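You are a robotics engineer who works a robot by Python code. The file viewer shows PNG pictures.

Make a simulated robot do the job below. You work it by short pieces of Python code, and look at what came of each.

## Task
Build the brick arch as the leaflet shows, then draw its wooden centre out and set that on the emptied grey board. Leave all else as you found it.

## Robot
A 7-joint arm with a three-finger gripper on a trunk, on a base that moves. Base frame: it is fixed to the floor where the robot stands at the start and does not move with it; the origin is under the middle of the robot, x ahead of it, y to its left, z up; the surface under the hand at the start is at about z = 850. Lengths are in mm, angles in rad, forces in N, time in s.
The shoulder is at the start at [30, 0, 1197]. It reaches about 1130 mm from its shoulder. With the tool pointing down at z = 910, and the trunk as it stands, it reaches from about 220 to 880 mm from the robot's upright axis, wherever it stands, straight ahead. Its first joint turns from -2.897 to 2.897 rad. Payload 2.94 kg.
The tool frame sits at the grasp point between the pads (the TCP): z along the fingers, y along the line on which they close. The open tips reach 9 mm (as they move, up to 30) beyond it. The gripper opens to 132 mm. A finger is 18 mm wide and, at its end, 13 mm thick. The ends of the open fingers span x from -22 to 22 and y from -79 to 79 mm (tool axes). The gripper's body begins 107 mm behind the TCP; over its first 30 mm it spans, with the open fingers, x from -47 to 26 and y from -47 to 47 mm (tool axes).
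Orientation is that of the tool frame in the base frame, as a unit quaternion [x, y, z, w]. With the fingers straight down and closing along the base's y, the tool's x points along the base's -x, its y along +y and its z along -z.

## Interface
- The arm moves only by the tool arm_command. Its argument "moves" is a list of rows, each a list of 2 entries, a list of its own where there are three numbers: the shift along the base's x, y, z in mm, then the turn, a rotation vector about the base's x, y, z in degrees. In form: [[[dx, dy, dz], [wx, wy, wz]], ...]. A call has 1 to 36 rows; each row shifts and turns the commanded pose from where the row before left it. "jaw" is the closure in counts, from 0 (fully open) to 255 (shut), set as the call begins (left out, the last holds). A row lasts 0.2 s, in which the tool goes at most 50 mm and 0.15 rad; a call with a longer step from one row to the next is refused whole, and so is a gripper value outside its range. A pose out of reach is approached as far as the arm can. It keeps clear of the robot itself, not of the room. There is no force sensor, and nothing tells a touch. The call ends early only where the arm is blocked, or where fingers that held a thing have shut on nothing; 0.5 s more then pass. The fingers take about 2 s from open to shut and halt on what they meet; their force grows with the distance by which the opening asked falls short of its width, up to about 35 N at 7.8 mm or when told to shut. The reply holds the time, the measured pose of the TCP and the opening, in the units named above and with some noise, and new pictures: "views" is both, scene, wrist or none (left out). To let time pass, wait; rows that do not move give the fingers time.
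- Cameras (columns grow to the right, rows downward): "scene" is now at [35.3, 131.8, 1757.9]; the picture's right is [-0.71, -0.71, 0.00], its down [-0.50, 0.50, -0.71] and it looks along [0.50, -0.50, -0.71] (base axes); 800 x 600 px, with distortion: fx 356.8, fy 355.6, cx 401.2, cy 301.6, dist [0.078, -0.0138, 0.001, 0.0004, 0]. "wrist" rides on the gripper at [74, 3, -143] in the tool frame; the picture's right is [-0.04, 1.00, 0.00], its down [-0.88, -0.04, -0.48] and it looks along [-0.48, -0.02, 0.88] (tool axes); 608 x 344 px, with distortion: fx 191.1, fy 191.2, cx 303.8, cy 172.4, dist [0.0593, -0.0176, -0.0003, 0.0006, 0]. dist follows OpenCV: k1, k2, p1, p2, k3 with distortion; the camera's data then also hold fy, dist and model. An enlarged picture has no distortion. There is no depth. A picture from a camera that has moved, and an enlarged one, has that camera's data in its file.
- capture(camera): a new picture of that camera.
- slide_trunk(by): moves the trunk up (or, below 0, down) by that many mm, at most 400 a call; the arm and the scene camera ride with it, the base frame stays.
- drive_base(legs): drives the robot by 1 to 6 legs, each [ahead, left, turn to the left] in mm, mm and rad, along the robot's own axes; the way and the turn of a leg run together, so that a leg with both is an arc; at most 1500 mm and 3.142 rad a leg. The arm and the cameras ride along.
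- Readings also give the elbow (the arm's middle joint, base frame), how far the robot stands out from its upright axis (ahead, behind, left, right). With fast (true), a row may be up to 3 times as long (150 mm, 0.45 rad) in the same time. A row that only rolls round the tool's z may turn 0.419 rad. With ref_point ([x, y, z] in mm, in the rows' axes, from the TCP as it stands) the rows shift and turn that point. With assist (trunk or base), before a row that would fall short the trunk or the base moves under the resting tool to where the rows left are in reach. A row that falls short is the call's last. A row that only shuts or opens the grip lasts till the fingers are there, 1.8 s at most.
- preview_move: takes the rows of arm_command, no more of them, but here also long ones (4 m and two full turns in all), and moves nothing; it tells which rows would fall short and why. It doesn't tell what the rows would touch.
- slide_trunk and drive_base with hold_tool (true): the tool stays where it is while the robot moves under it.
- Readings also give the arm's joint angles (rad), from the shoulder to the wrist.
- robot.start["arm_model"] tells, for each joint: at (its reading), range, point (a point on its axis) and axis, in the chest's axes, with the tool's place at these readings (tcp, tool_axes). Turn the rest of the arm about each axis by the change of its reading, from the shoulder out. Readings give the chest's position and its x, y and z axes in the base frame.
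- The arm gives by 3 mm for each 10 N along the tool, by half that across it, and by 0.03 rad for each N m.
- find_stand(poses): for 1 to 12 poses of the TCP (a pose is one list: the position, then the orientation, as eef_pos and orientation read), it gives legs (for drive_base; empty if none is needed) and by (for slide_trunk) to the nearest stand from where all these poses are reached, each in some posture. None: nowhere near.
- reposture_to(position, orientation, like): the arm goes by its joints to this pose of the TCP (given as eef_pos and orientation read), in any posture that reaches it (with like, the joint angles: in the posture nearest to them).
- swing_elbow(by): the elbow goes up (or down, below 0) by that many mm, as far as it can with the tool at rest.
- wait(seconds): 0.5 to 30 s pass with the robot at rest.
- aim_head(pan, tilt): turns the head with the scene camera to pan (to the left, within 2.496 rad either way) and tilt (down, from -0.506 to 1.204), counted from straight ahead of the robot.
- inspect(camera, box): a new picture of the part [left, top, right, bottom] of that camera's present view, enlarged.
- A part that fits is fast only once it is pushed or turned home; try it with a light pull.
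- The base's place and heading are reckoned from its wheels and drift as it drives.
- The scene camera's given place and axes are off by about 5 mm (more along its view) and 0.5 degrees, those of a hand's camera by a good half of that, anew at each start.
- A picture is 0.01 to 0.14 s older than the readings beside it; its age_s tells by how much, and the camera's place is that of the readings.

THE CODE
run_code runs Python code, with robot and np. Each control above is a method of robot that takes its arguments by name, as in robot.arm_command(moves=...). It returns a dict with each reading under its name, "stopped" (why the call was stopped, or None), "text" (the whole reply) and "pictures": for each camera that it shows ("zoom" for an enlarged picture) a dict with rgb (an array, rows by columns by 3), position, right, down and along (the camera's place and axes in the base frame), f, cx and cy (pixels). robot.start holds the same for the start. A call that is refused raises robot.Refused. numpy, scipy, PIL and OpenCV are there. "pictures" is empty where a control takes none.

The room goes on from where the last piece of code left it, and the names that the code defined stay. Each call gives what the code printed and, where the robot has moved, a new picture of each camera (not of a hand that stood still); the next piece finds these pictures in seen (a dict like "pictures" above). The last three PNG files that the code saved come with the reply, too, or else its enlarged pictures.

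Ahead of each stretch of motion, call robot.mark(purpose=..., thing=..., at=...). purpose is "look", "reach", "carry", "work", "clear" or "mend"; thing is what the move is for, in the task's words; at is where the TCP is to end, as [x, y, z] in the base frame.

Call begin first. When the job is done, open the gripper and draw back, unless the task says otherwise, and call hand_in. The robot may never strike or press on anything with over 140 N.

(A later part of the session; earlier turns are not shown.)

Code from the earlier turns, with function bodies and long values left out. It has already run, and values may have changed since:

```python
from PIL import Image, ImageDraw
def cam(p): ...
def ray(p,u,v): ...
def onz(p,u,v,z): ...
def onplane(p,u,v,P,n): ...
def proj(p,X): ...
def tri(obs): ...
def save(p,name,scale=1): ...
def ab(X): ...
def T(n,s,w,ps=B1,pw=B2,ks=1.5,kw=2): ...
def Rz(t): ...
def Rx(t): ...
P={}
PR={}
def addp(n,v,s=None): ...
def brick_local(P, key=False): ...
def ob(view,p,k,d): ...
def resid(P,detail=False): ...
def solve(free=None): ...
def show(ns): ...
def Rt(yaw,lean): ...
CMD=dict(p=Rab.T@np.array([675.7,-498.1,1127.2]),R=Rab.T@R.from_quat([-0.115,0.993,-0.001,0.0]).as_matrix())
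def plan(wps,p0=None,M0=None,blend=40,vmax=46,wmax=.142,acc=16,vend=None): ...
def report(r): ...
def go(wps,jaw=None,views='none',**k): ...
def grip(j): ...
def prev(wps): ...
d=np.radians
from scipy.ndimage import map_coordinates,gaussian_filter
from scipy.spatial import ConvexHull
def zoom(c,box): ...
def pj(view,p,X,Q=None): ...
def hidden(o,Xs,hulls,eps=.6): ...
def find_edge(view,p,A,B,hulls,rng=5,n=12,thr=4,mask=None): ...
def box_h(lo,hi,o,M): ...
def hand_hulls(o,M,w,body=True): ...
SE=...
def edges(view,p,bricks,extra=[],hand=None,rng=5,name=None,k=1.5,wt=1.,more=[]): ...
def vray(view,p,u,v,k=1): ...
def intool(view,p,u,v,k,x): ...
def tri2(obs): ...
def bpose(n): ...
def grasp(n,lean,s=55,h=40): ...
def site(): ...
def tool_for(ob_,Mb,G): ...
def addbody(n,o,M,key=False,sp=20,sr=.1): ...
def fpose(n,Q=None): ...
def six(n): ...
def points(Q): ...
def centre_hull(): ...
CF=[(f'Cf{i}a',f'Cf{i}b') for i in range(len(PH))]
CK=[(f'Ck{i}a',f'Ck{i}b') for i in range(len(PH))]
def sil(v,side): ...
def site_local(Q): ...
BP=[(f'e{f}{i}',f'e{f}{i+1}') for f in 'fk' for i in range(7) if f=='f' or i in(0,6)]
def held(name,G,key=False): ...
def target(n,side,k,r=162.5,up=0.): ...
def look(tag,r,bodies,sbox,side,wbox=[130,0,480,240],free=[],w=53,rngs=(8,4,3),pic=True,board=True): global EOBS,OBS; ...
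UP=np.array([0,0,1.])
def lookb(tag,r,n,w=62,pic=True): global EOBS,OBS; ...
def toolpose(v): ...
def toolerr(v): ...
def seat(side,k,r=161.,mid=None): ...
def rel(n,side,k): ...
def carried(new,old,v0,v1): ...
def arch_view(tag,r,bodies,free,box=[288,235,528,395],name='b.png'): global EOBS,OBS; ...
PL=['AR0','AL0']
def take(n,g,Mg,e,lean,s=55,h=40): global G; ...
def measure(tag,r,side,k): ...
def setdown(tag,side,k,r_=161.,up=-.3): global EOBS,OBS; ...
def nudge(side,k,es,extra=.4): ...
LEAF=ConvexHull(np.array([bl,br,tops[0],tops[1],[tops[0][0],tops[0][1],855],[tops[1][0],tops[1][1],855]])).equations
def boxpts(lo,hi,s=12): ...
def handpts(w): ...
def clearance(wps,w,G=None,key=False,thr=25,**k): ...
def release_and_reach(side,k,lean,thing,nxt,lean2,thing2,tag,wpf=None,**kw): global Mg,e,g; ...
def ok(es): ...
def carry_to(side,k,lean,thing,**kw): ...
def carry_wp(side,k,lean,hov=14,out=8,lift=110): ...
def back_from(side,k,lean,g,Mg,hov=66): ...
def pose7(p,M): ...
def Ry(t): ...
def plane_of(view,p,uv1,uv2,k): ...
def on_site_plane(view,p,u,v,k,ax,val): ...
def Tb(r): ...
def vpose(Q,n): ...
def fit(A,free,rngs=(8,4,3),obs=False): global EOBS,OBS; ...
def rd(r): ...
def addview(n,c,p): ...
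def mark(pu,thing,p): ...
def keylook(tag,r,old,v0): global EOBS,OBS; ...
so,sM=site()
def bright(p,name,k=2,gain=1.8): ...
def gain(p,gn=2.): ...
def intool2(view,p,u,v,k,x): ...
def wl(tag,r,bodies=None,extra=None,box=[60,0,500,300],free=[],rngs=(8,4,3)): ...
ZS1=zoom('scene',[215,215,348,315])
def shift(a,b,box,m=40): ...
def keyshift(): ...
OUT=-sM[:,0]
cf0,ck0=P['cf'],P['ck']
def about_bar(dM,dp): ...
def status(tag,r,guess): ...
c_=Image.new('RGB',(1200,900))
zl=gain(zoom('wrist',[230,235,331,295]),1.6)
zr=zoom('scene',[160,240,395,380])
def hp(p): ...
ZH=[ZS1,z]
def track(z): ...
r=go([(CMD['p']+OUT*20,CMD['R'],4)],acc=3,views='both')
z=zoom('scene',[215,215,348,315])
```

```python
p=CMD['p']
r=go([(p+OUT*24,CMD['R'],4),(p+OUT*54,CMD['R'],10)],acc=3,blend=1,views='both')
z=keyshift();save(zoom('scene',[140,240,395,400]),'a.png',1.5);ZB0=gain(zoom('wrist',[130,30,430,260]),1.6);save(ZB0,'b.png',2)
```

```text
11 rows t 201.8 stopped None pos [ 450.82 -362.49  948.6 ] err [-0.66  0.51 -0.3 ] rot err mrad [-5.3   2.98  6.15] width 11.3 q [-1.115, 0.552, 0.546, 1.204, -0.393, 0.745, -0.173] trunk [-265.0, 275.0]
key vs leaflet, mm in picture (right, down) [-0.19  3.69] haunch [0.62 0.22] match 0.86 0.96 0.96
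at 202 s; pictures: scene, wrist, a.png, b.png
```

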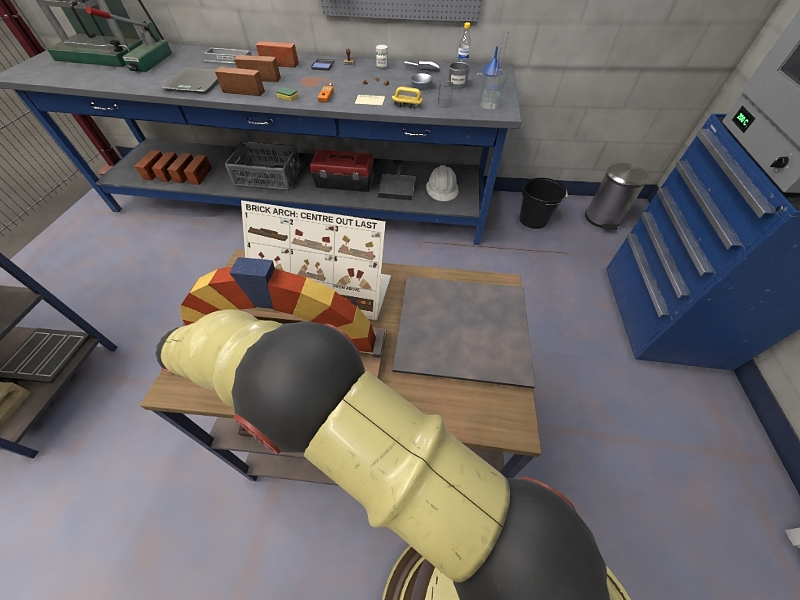

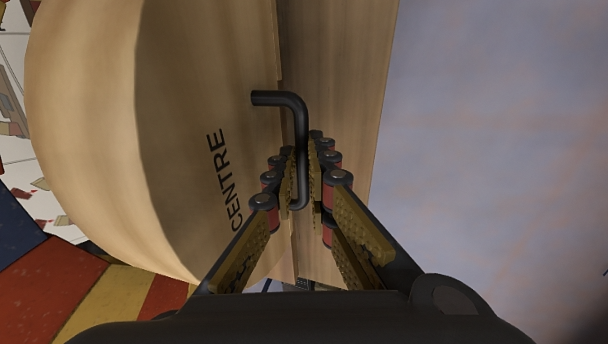

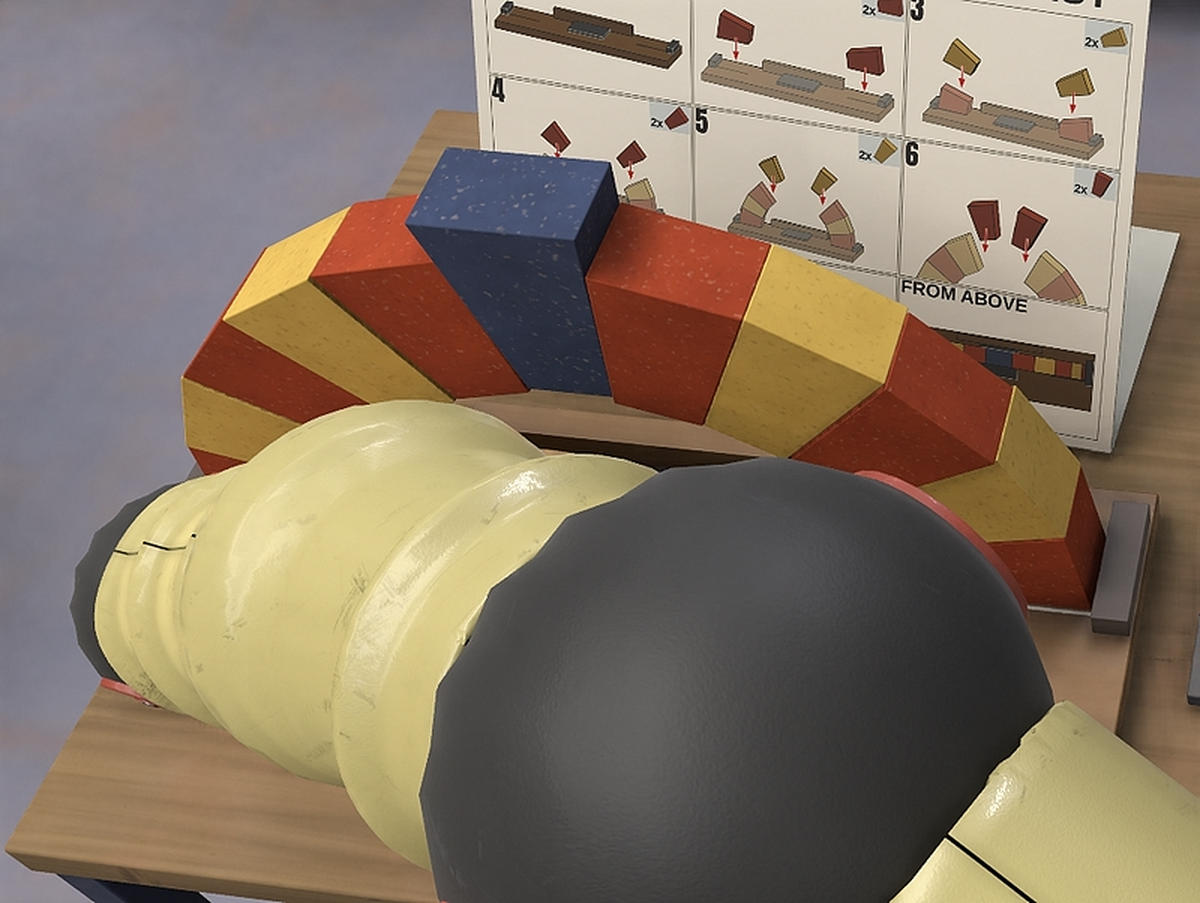

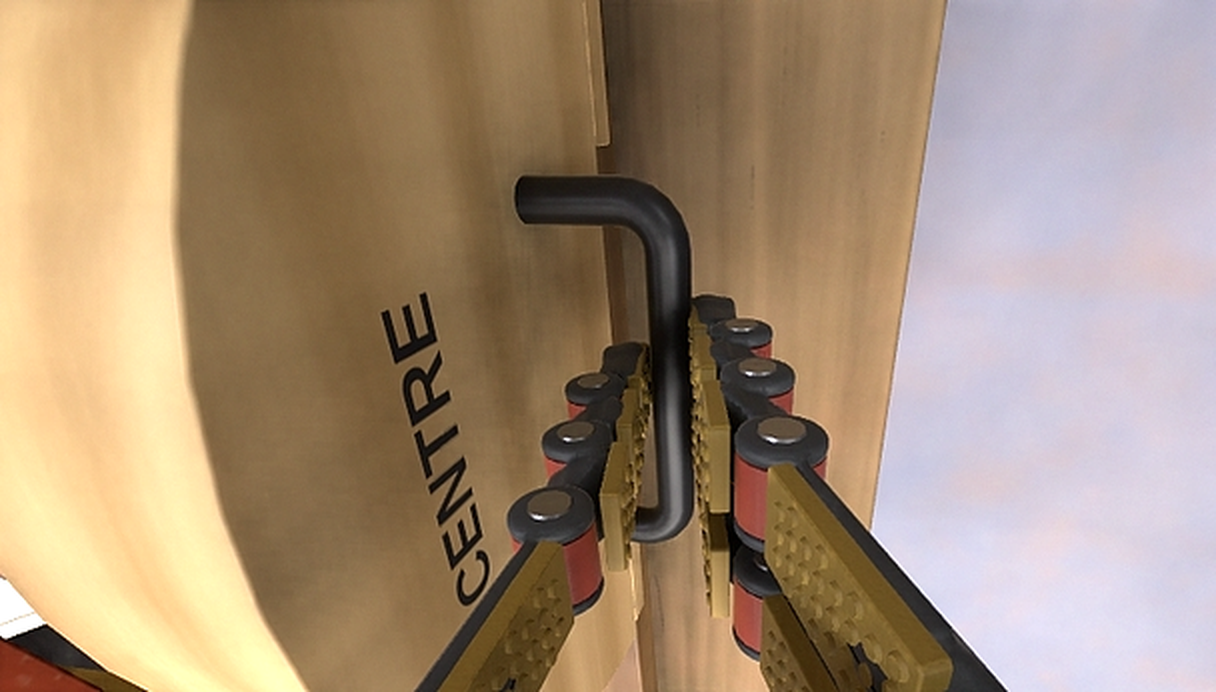

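```python
mark('carry','wooden centre',(650,-876,937))
p=CMD['p'];PB=p.copy()
r=go([(p+UP*10+OUT*3,CMD['R'],4)],acc=3,views='both')
def slip():
    z=gain(zoom('wrist',[130,30,430,260]),1.6);save(z,'b.png',2)
    print('text',shift(ZB0,z,(185,140,235,290),m=30),'foot',shift(ZB0,z,(285,30,312,82),m=30));return z
slip();keyshift();
```

```text
3 rows t 202.9 stopped None pos [ 446.92 -362.92  955.9 ] err [-1.56  0.06 -3.  ] rot err mrad [-4.    8.66  1.92] width 11.3 q [-1.117, 0.539, 0.543, 1.211, -0.38, 0.756, -0.176] trunk [-265.0, 275.0]
text (array([-2.35, -3.55]), 0.8744632601737976) foot (array([ 6.18, -0.24]), 0.9470499157905579)
key vs leaflet, mm in picture (right, down) [0.36 3.92] haunch [1.03 0.44] match 0.86 0.98 0.97
at 203 s; pictures: scene, wrist, b.png
```

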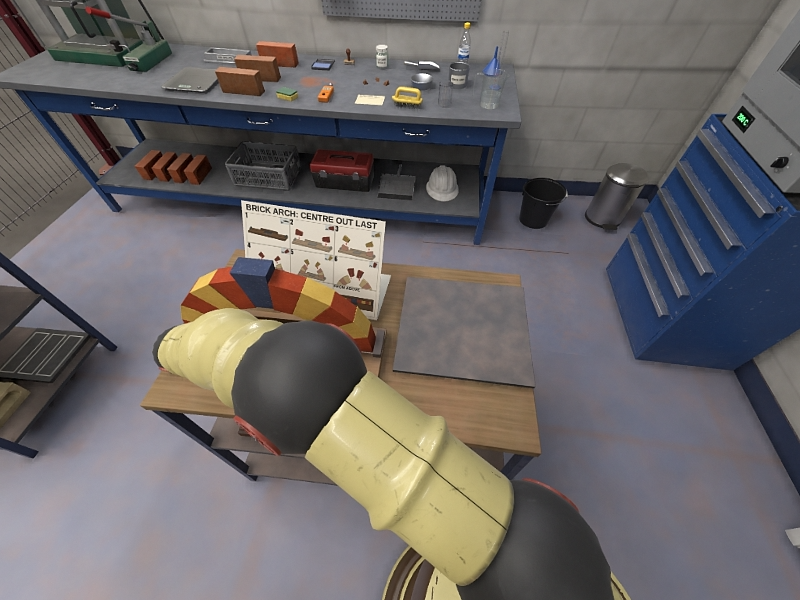

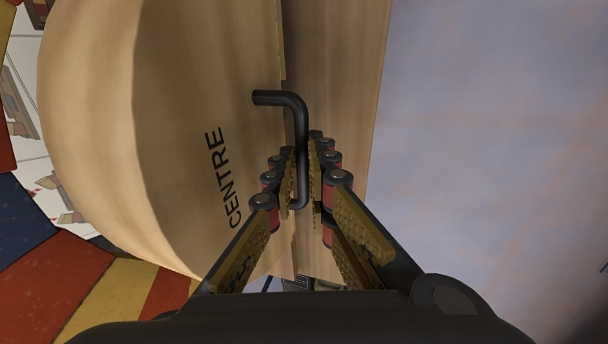

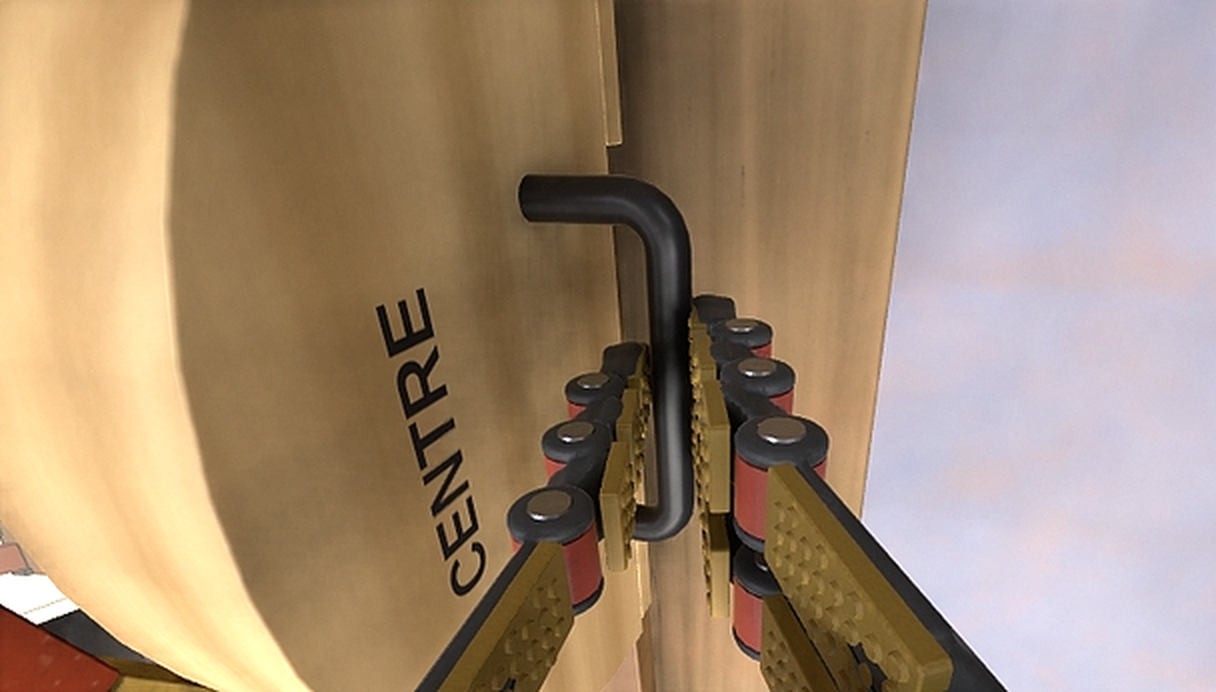

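```python
P['cf']=cf0-96;P['ck']=ck0-96
p=PB+OUT*3-UP*.6;zt=CMD['R'][:,2]
q=p-zt*48;ctr=so+sM@np.array([(P['cf']+P['ck'])/2,0,159.5]);Mv=sM@Ry(-.008)@Rt(np.pi,0)
wp=[(np.array([q[0]-22,q[1],1095]),sM@Ry(-d(10))@Rt(np.pi,0)),(np.array([ctr[0]-2,ctr[1],1100]),Mv,30),(ctr+[-1.5,0,38],Mv,14)]
c=clearance(wp,82,thr=40,p0=q,blend=14);print(prev([(q,CMD['R'])]+wp+[(ctr-UP*32,Mv),(ctr+[-20,0,10],Mv),((510,-876,1040),Mv),((710,-876,1040),Mv),((710,-876,990),Mv)]))
assert all(x[0]>6 for x in c)
mark('clear','wooden centre',q)
r=go([(p,CMD['R'],4)],acc=3);slip()
r=grip(198)
r=go([(q,CMD['R'],22)])
mark('reach','wooden centre',ctr-UP*32)
r=go(wp,jaw=98,blend=14,views='both')
```

```text
clearance 10 [(-7.6, 'fingers', 'centre', 0.0), (12.4, 'fingers', 'AK5', 10.0), (13.2, 'fingers', 'AL4', 10.0), (13.4, 'fingers', 'AR4', 10.0), (28.0, 'body', 'AK5', 10.0), (33.1, 'body', 'AR4', 10.0), (33.7, 'body', 'AL4', 10.0)]
every row is in reach
Traceback (most recent call last):
  File "code75", line 7, in <module>
    assert all(x[0]>6 for x in c)
           ~~~^^^^^^^^^^^^^^^^^^^
AssertionError
at 203 s; pictures: scene, wrist
```

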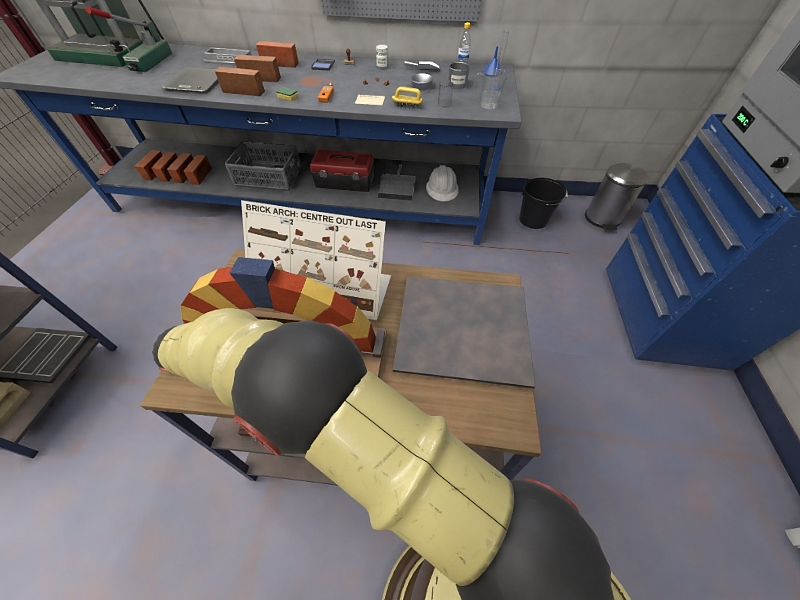

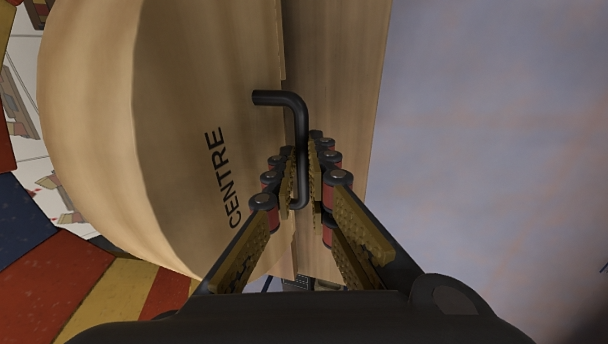

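```python
q=p-zt*105
wp=[(np.array([q[0]+5,q[1],1095]),sM@Ry(-d(12))@Rt(np.pi,0)),(np.array([ctr[0]-3,ctr[1],1100]),Mv,30),(ctr+[-2,0,38],Mv,14)]
c=clearance(wp,82,thr=40,p0=q,blend=14)
assert all(x[0]>6 for x in c)
mark('clear','wooden centre',q)
r=go([(p,CMD['R'],4)],acc=3);slip()
r=grip(198)
r=go([(p-zt*30,CMD['R'],18),(q,CMD['R'])],blend=1)
mark('reach','wooden centre',ctr-UP*32)
r=go(wp,jaw=98,blend=14,views='both')
```

```text
clearance 8 [(8.8, 'fingers', 'centre', 0.0), (12.9, 'fingers', 'AK5', 8.0), (13.4, 'fingers', 'AR4', 8.0), (13.7, 'fingers', 'AL4', 8.0), (28.5, 'body', 'AK5', 8.0), (33.1, 'body', 'AR4', 8.0), (33.7, 'body', 'AL4', 8.0)]
3 rows t 203.7 stopped None pos [ 442.83 -363.3   950.6 ] err [-5.66 -0.32  2.3 ] rot err mrad [-2.52  4.05 -1.96] width 11.3 q [-1.122, 0.552, 0.546, 1.204, -0.389, 0.749, -0.159] trunk [-265.0, 275.0]
text (array([ 0.13, -0.22]), 0.9668086767196655) foot (array([ 0.24, -0.74]), 0.9671651124954224)
t 204.7 stopped None pos [ 444.85 -362.54  949.4 ] err [-3.63  0.44  1.1 ] rot err mrad [-2.52  4.05 -1.96] width 29.2 q [-1.121, 0.553, 0.546, 1.204, -0.389, 0.749, -0.161] trunk [-265.0, 275.0]
6 rows t 206.3 stopped None pos [ 414.34 -364.41 1048.  ] err [-3.9  -1.73 -0.86] rot err mrad [-2.52  4.05 -1.96] width 29.2 q [-1.161, 0.415, 0.496, 1.264, -0.347, 0.881, -0.185] trunk [-265.0, 275.0]
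8 rows t 208.4 stopped None pos [ 522.83 -363.14 1074.7 ] err [-1.86  0.5  -0.41] rot err mrad [-2.77  8.33  1.97] width 81.2 q [-0.935, 0.668, 0.314, 0.972, 0.0, 1.18, -0.627] trunk [-265.0, 275.0]
at 208 s; pictures: scene, wrist, b.png
```

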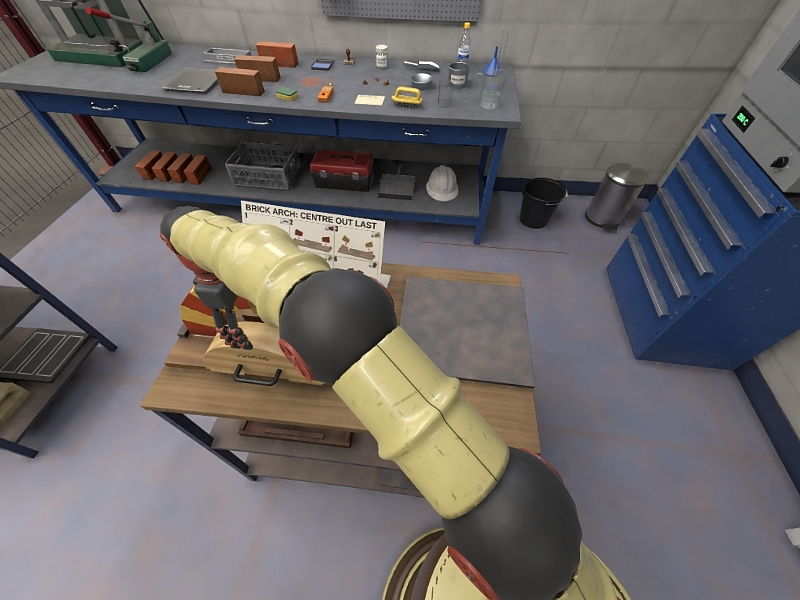

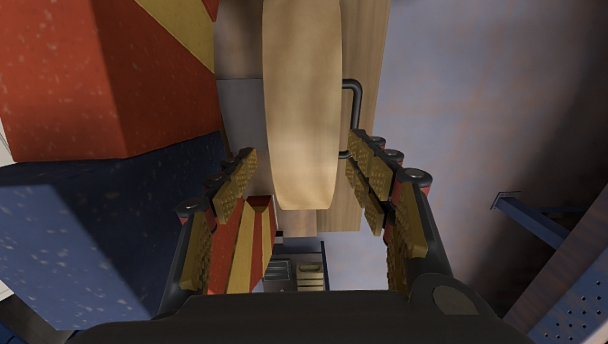

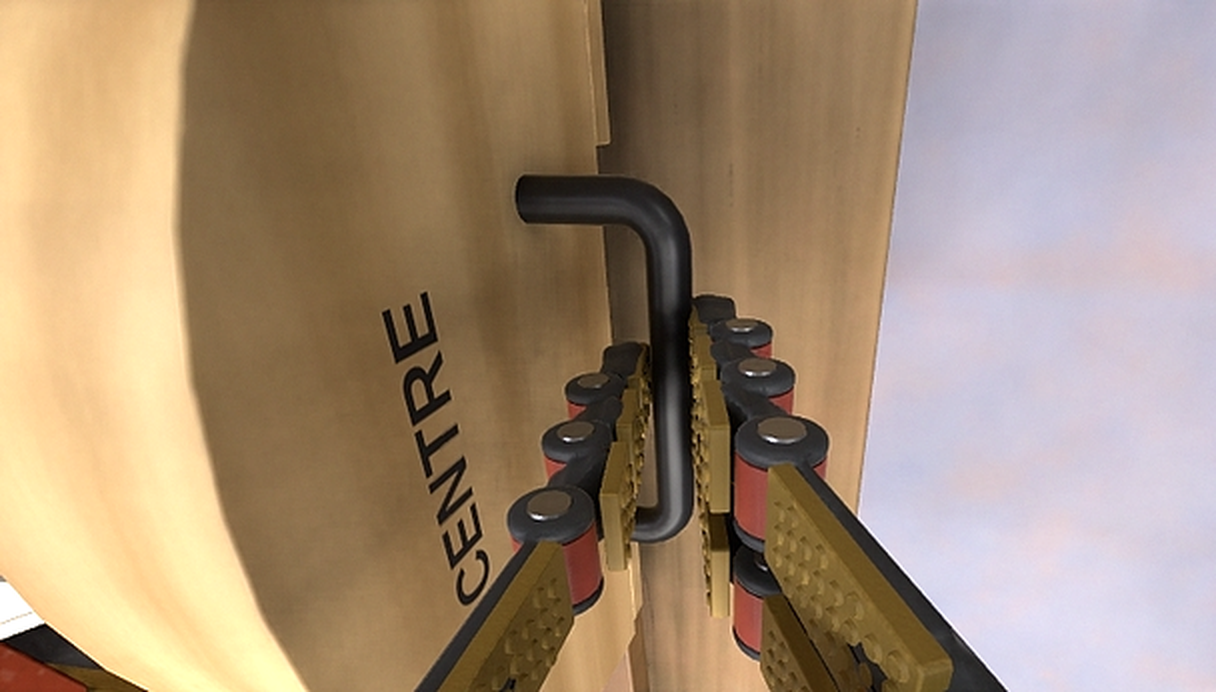

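```python
addview('w40','wrist',r['pictures']['wrist']);addview('s40','scene',r['pictures']['scene'])
zw=zoom('wrist',[130,0,480,270]);zs=zoom('scene',[160,290,310,402])
P['cf']=cf0-99;P['ck']=ck0-99;PR['cf']=(P['cf'],10);PR['ck']=(P['ck'],10);PR['cyaw']=(0,.02)
A40=[('w40',zw,['AL0','AL1','AL2','AR3','AR4'],CF+CK+BP+SE+sil('w40','L'),hand_hulls(CMD['p'],CMD['R'],81,False))]
fit(A40,six('w40')+['cf','ck','cyaw','cb'],rngs=(8,4,3));toolerr('w40');show(['cf','ck','cyaw','cb'])
edges(*A40[0],rng=3,name='a.png',k=2);save(zs,'b.png',1.5)
o,M=toolpose('w40');X=points(P);i=13
top=(X[f'Cf{i}a']+X[f'Cf{i}b']+X[f'Ck{i}a']+X[f'Ck{i}b'])/4
print(top,'in tool',M.T@(top-o),'yaw in tool',1000*M.T@(X[f'Cf{i}b']-X[f'Cf{i}a'])/16)
```

```text
rms 0.7105349052873304 337
rms 0.42878763136342624 352
rms 0.4350734822789062 329
seen tool - commanded [0.77 0.44 0.99] [1.78 7.68 2.71]
cf=-105.9±0.25  ck=-36.27±0.17  cyaw=-0.0209±0.0022  cb=-1.147±0.66
[ 524.31 -363.29 1037.34] in tool [ 0.16  1.16 38.77] yaw in tool [-999.72  -23.6     1.75]
at 208 s; pictures: a.png, b.png
```

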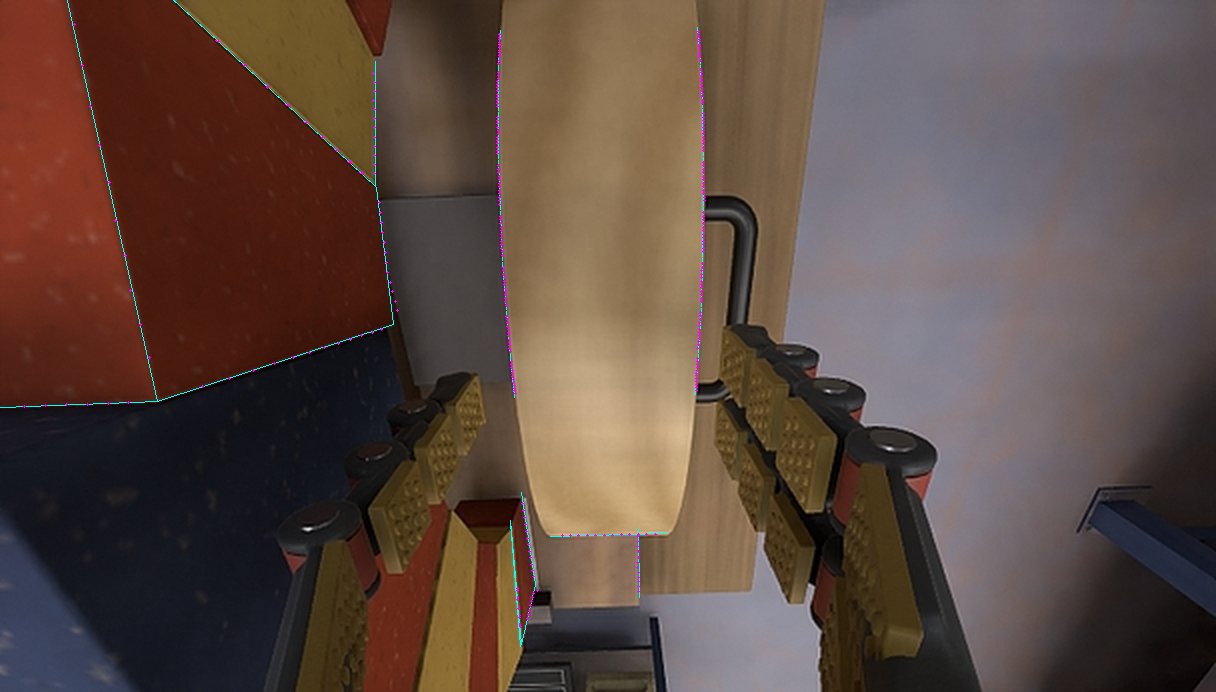

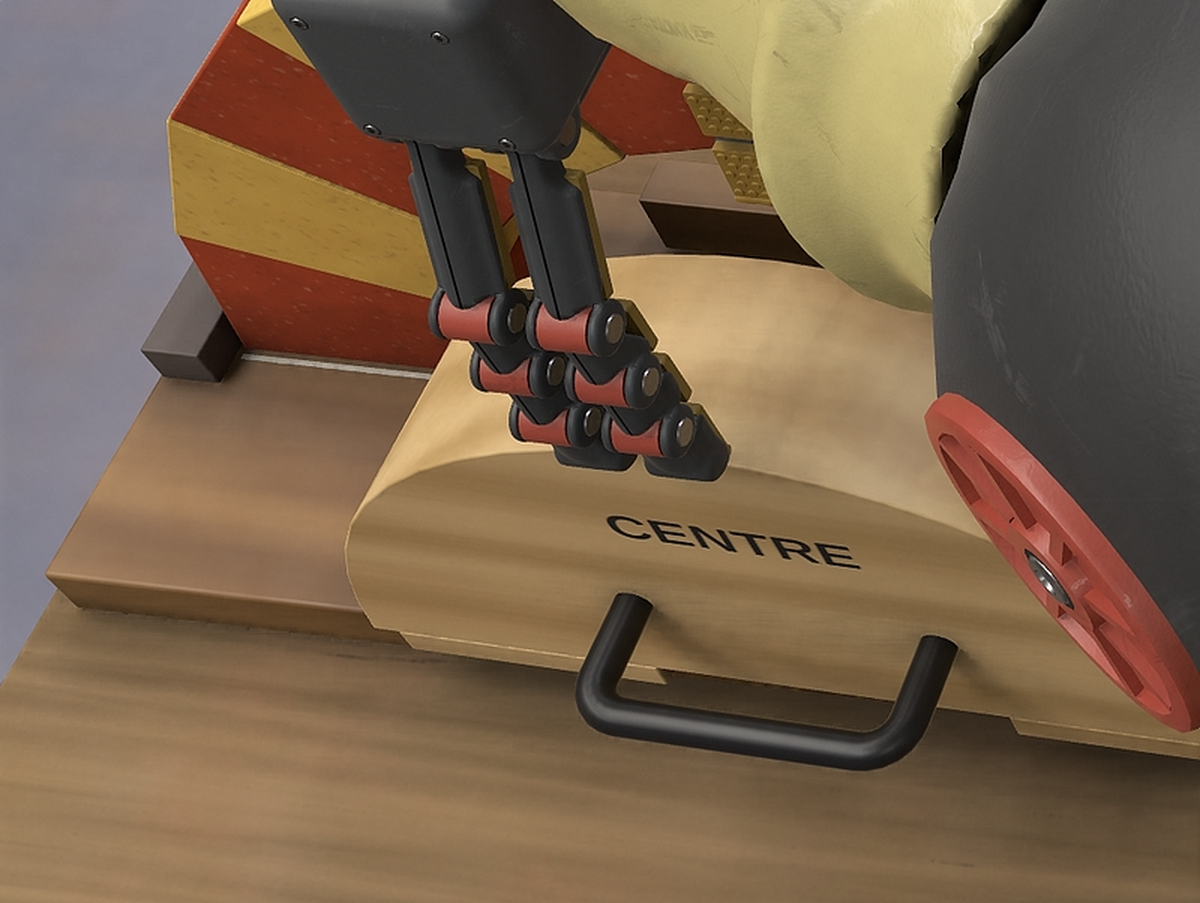

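```python
p=CMD['p'];Mt=Rz(-.022)@CMD['R'];gc=p+[-1,0,-70]
r=go([(p+[-1,0,-14],Mt,10),(gc,Mt,14)],acc=8,blend=2)
r=grip(255);ZB0=zoom('wrist',[130,0,480,270]);save(ZB0,'a.png',2)
mark('carry','wooden centre',(735,-876.5,gc[2]-11.5))
r=go([(gc+[-1,0,12],Mt,8),(gc+[-18,0,32],Mt,12)],acc=6,blend=5,views='both')
save(zoom('wrist',[130,0,480,270]),'b.png',2);save(zoom('scene',[160,290,310,402]),'c.png',1.2)
```

```text
7 rows t 210.1 stopped None pos [ 522.25 -363.42 1004.2 ] err [-1.43  0.22 -0.91] rot err mrad [-2.58  8.36 -0.08] width 81.2 q [-0.935, 0.719, 0.361, 0.984, 0.0, 1.073, -0.604] trunk [-265.0, 275.0]
t 211.6 stopped None pos [ 518.83 -362.22 1004.7 ] err [-4.85  1.42 -0.41] rot err mrad [-5.38  8.72 -1.64] width 69.4 q [-0.937, 0.723, 0.36, 0.983, 0.0, 1.077, -0.604] trunk [-265.0, 275.0]
5 rows t 213.0 stopped None pos [ 502.83 -362.62 1037.1 ] err [-2.85  1.02 -0.01] rot err mrad [ 0.23  8.   -1.62] width 69.4 q [-0.956, 0.648, 0.363, 1.031, 0.0, 1.089, -0.585] trunk [-265.0, 275.0]
at 213 s; pictures: scene, wrist, a.png, b.png, c.png
```

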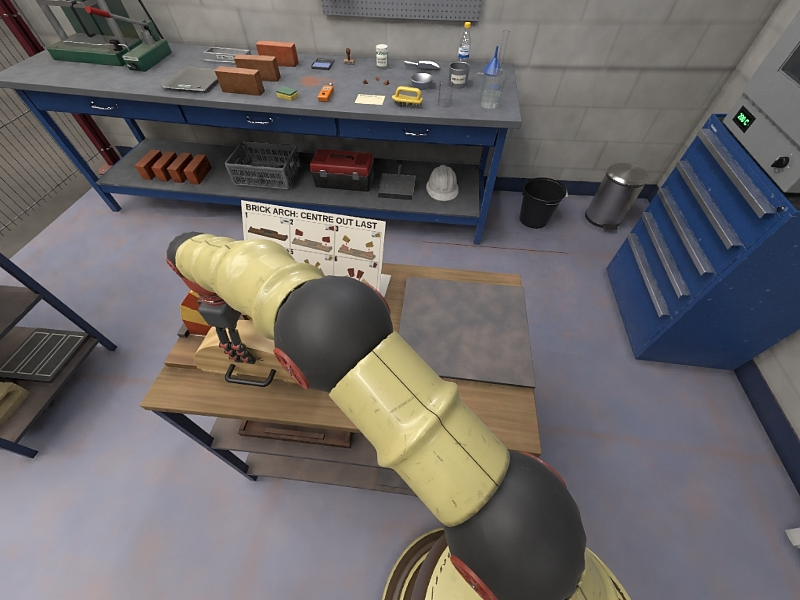

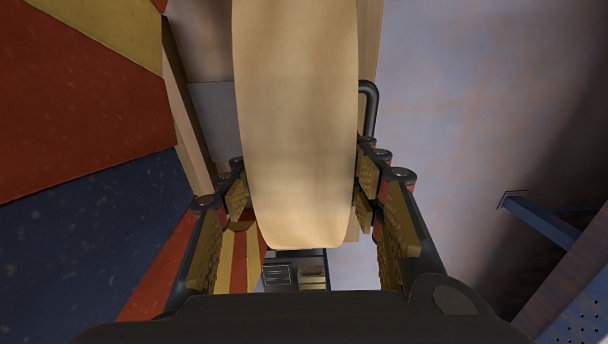

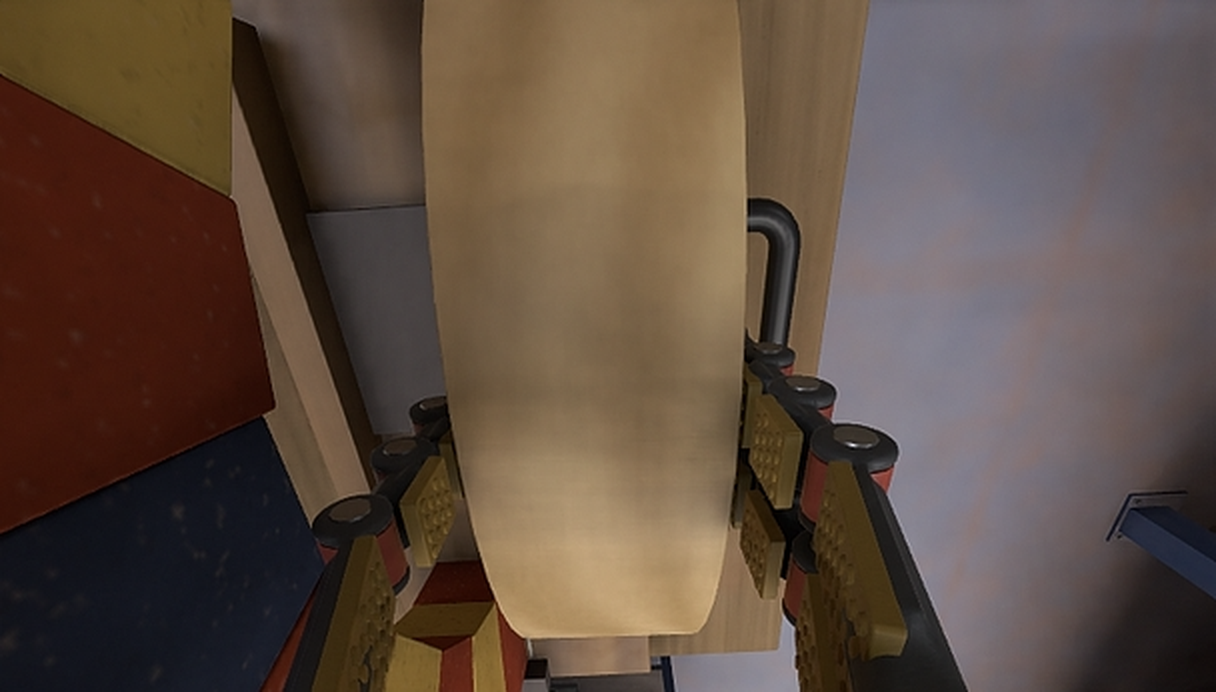

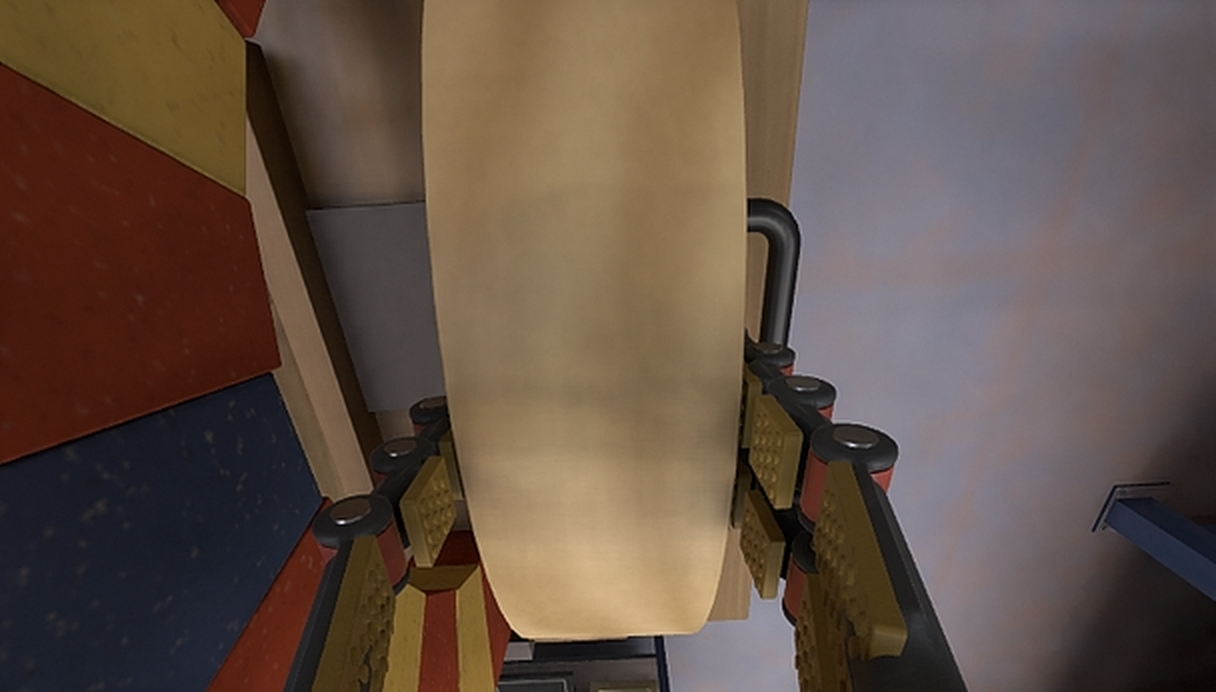

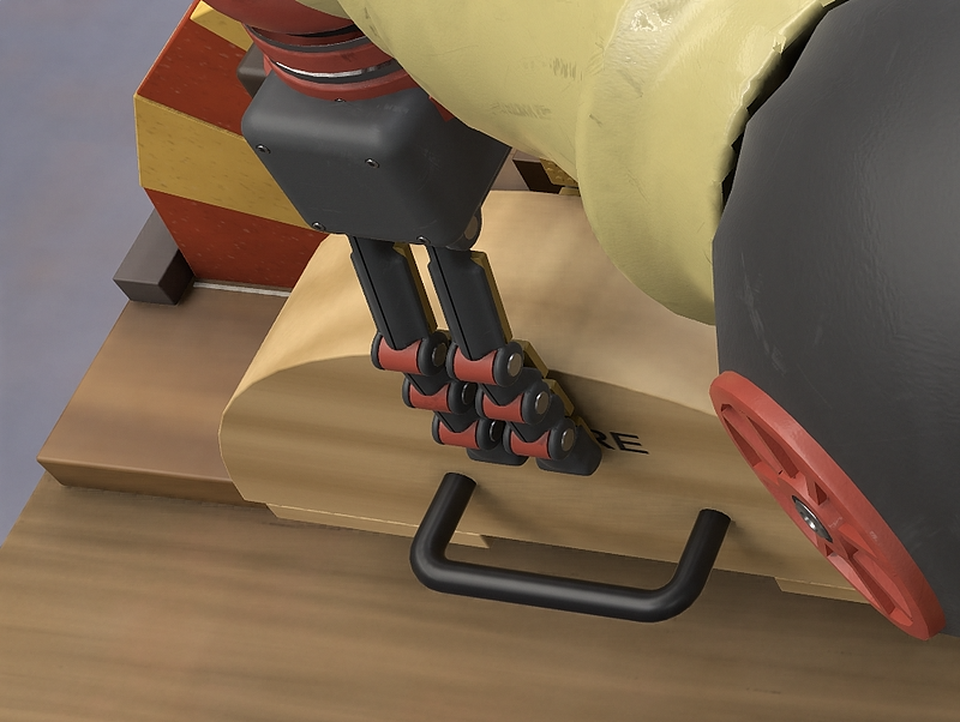

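```python
p=CMD['p'];Mt=Rz(.02)@CMD['R'];zf=gc[2]-(P['sz']-P['gz'])-.5
wp=[((492,-500,p[2]+3),Mt,36),((495,-880,p[2]+3),Mt,36),((736,-877,p[2]),Mt,32),((736,-877,zf+12),Mt,12),((736,-877,zf),Mt,5)]
rows,ps,Ms=plan(wp,blend=30,acc=9)
pts=np.array([(x,160*np.cos(t),160*np.sin(t)-128) for x in(-35,35) for t in np.linspace(0,np.pi,25)]);X=points(P)
for n in('AR0','AR1','AR2','AR3'):
    E=ConvexHull(np.array([X[n+q] for q in brick_local(P)])).equations;print(n,((ps[:,None]+pts)@E[:,:3].T+E[:,3]).max(2).min())
print('leaflet',((ps[:,None]+pts)@LEAF[:,:3].T+LEAF[:,3]).max(2).min(),len(rows),ps[-7:])
tx=prev(wp);print(tx);assert 'every row' in tx
r=go(wp,blend=30,acc=9,views='both')
save(zoom('scene',[370,250,570,400]),'a.png',1.5);save(zoom('scene',[160,240,395,400]),'b.png',1.5)
```

```text
AR0 56.967143149244976
AR1 57.18604099909351
AR2 54.70661038699711
AR3 58.069248239019316
leaflet 96.03896877975114 29 [[ 716.23 -877.25 1036.25]
 [ 731.18 -877.06 1031.18]
 [ 736.   -877.   1021.05]
 [ 736.   -877.   1009.21]
 [ 736.   -877.   1002.63]
 [ 736.   -877.    997.63]
 [ 736.   -877.    993.15]]
every row is in reach
29 rows t 219.1 stopped None pos [ 732.5  -878.09  993.4 ] err [-3.5  -1.09  0.25] rot err mrad [-5.22 11.47 -1.66] width 69.4 q [-0.141, 0.469, 0.497, 1.279, -0.005, 0.89, -1.417] trunk [-265.0, 275.0]
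at 219 s; pictures: scene, wrist, a.png, b.png
```

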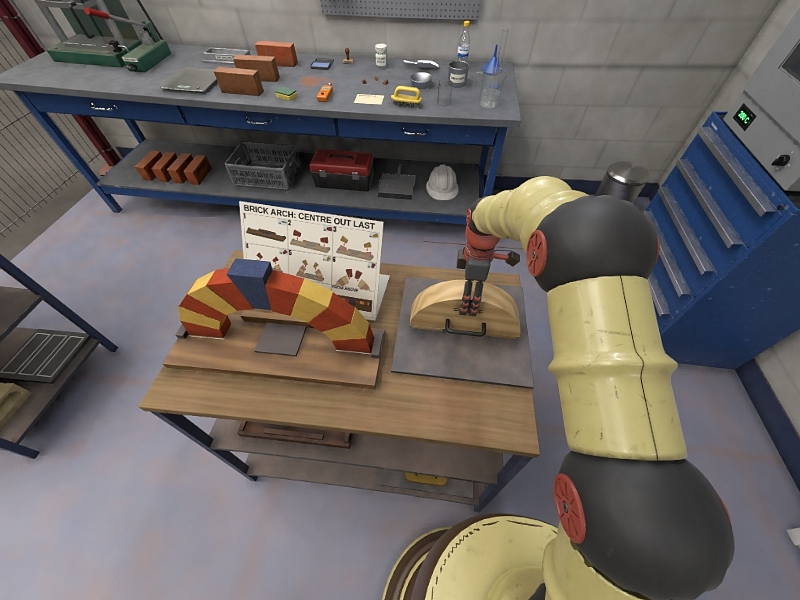

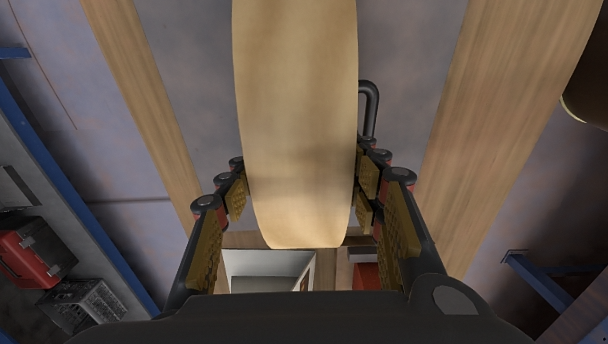

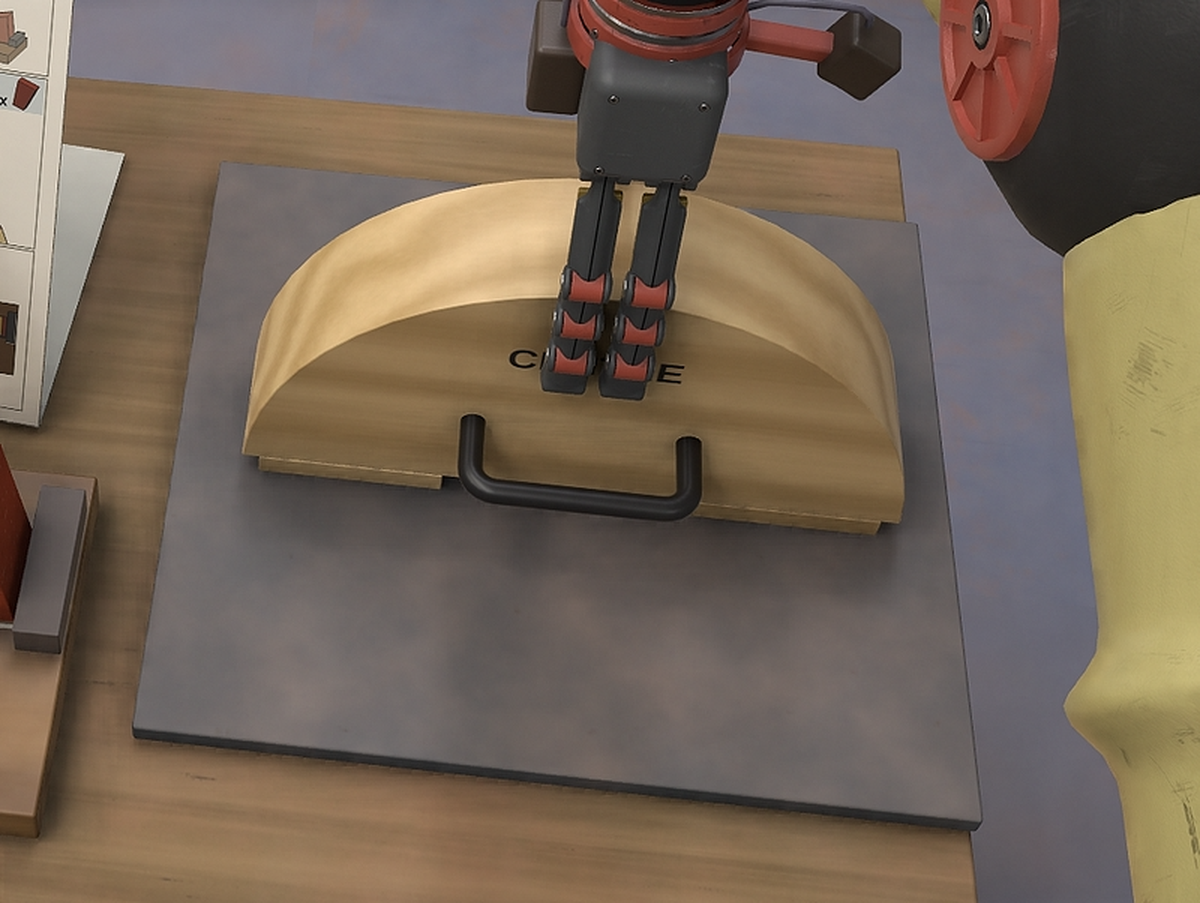

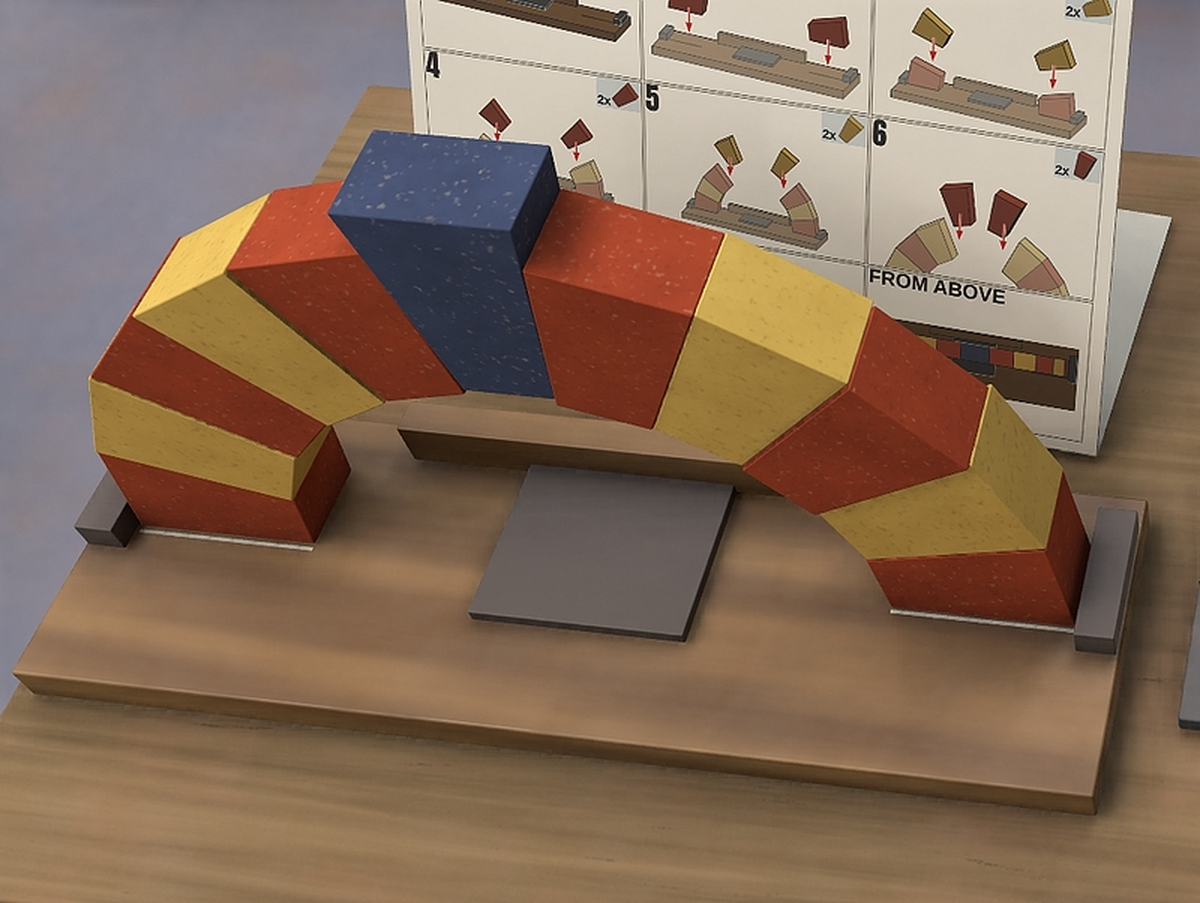

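```python
p=CMD['p'];q=np.array([600,-900,1165.])
mark('clear','wooden centre',q)
r=grip(85)
r=go([(p+UP*130,CMD['R']),(q,CMD['R'])],jaw=0,blend=25,views='both')
addview('s41','scene',r['pictures']['scene']);zs=zoom('scene',[160,240,395,410])
P['cf']+=3000;P['ck']+=3000
A41=[('s41',zs,list(PL),SE+BP,[])]
fit(A41,six('s41'),rngs=(8,4))
for n in PL: addbody(n,*fpose(n),key=n=='AK5',sp=2,sr=.005)
fit(A41,six('s41')+[x for n in PL for x in six(n)],rngs=(5,3,2))
MID=27.5
for n in PL: rel(n,'L' if n[1]=='K' else n[1],int(n[2]))
save(zs,'a.png',1.5);save(zoom('scene',[370,250,570,400]),'b.png',1.5)
```

```text
t 220.1 stopped None pos [ 734.27 -876.65  993.9 ] err [-1.73  0.35  0.75] rot err mrad [-6.22  3.05  1.15] width 88.1 q [-0.141, 0.471, 0.499, 1.278, -0.005, 0.883, -1.415] trunk [-265.0, 275.0]
9 rows t 222.3 stopped None pos [ 597.78 -901.82 1164.4 ] err [-2.22 -1.82 -0.6 ] rot err mrad [-0.6   2.38 -1.64] width 131.7 q [-0.131, 0.007, 0.473, 1.611, 0.0, 1.044, -1.431] trunk [-265.0, 275.0]
rms 1.1059583637185115 1049
rms 0.907180907765395 1050
rms 0.6253554366483125 1134
rms 0.49358929982061106 1104
rms 0.47633428931376626 1121
AR0 off seat r=161 (depth, inward, up) [-0.43 -0.89  0.72] rot mrad [ 3.74 13.53 -7.52]
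AL0 off seat r=161 (depth, inward, up) [-0.28 -1.55 -1.21] rot mrad [  6.26 -10.44   3.68]
AR1 off seat r=161 (depth, inward, up) [-0.08 -1.92  1.54] rot mrad [-7.29  1.45 -2.56]
AL1 off seat r=161 (depth, inward, up) [-0.83 -1.7  -1.79] rot mrad [  1.82 -11.81  -5.58]
AR2 off seat r=161 (depth, inward, up) [-4.52 -4.12  3.57] rot mrad [-6.86 11.82 -6.51]
AL2 off seat r=161 (depth, inward, up) [-0.35 -0.29 -0.31] rot mrad [-5.17  1.01 -9.05]
AR3 off seat r=161 (depth, inward, up) [ 0.28 -0.94  0.87] rot mrad [ 3.61 -7.04  1.08]
AL3 off seat r=161 (depth, inward, up) [-0.3   0.39 -0.92] rot mrad [-3.51 -1.04  4.71]
AR4 off seat r=161 (depth, inward, up) [-0.7  -0.99  0.08] rot mrad [ 2.81 -7.43  0.91]
AL4 off seat r=161 (depth, inward, up) [-0.09 -0.35  1.11] rot mrad [-1.28 -5.82 -0.01]
AK5 off seat r=161 (depth, inward, up) [-1.   -1.78  0.45] rot mrad [-0.11 -0.97 11.71]
at 222 s; pictures: scene, wrist, a.png, b.png
```

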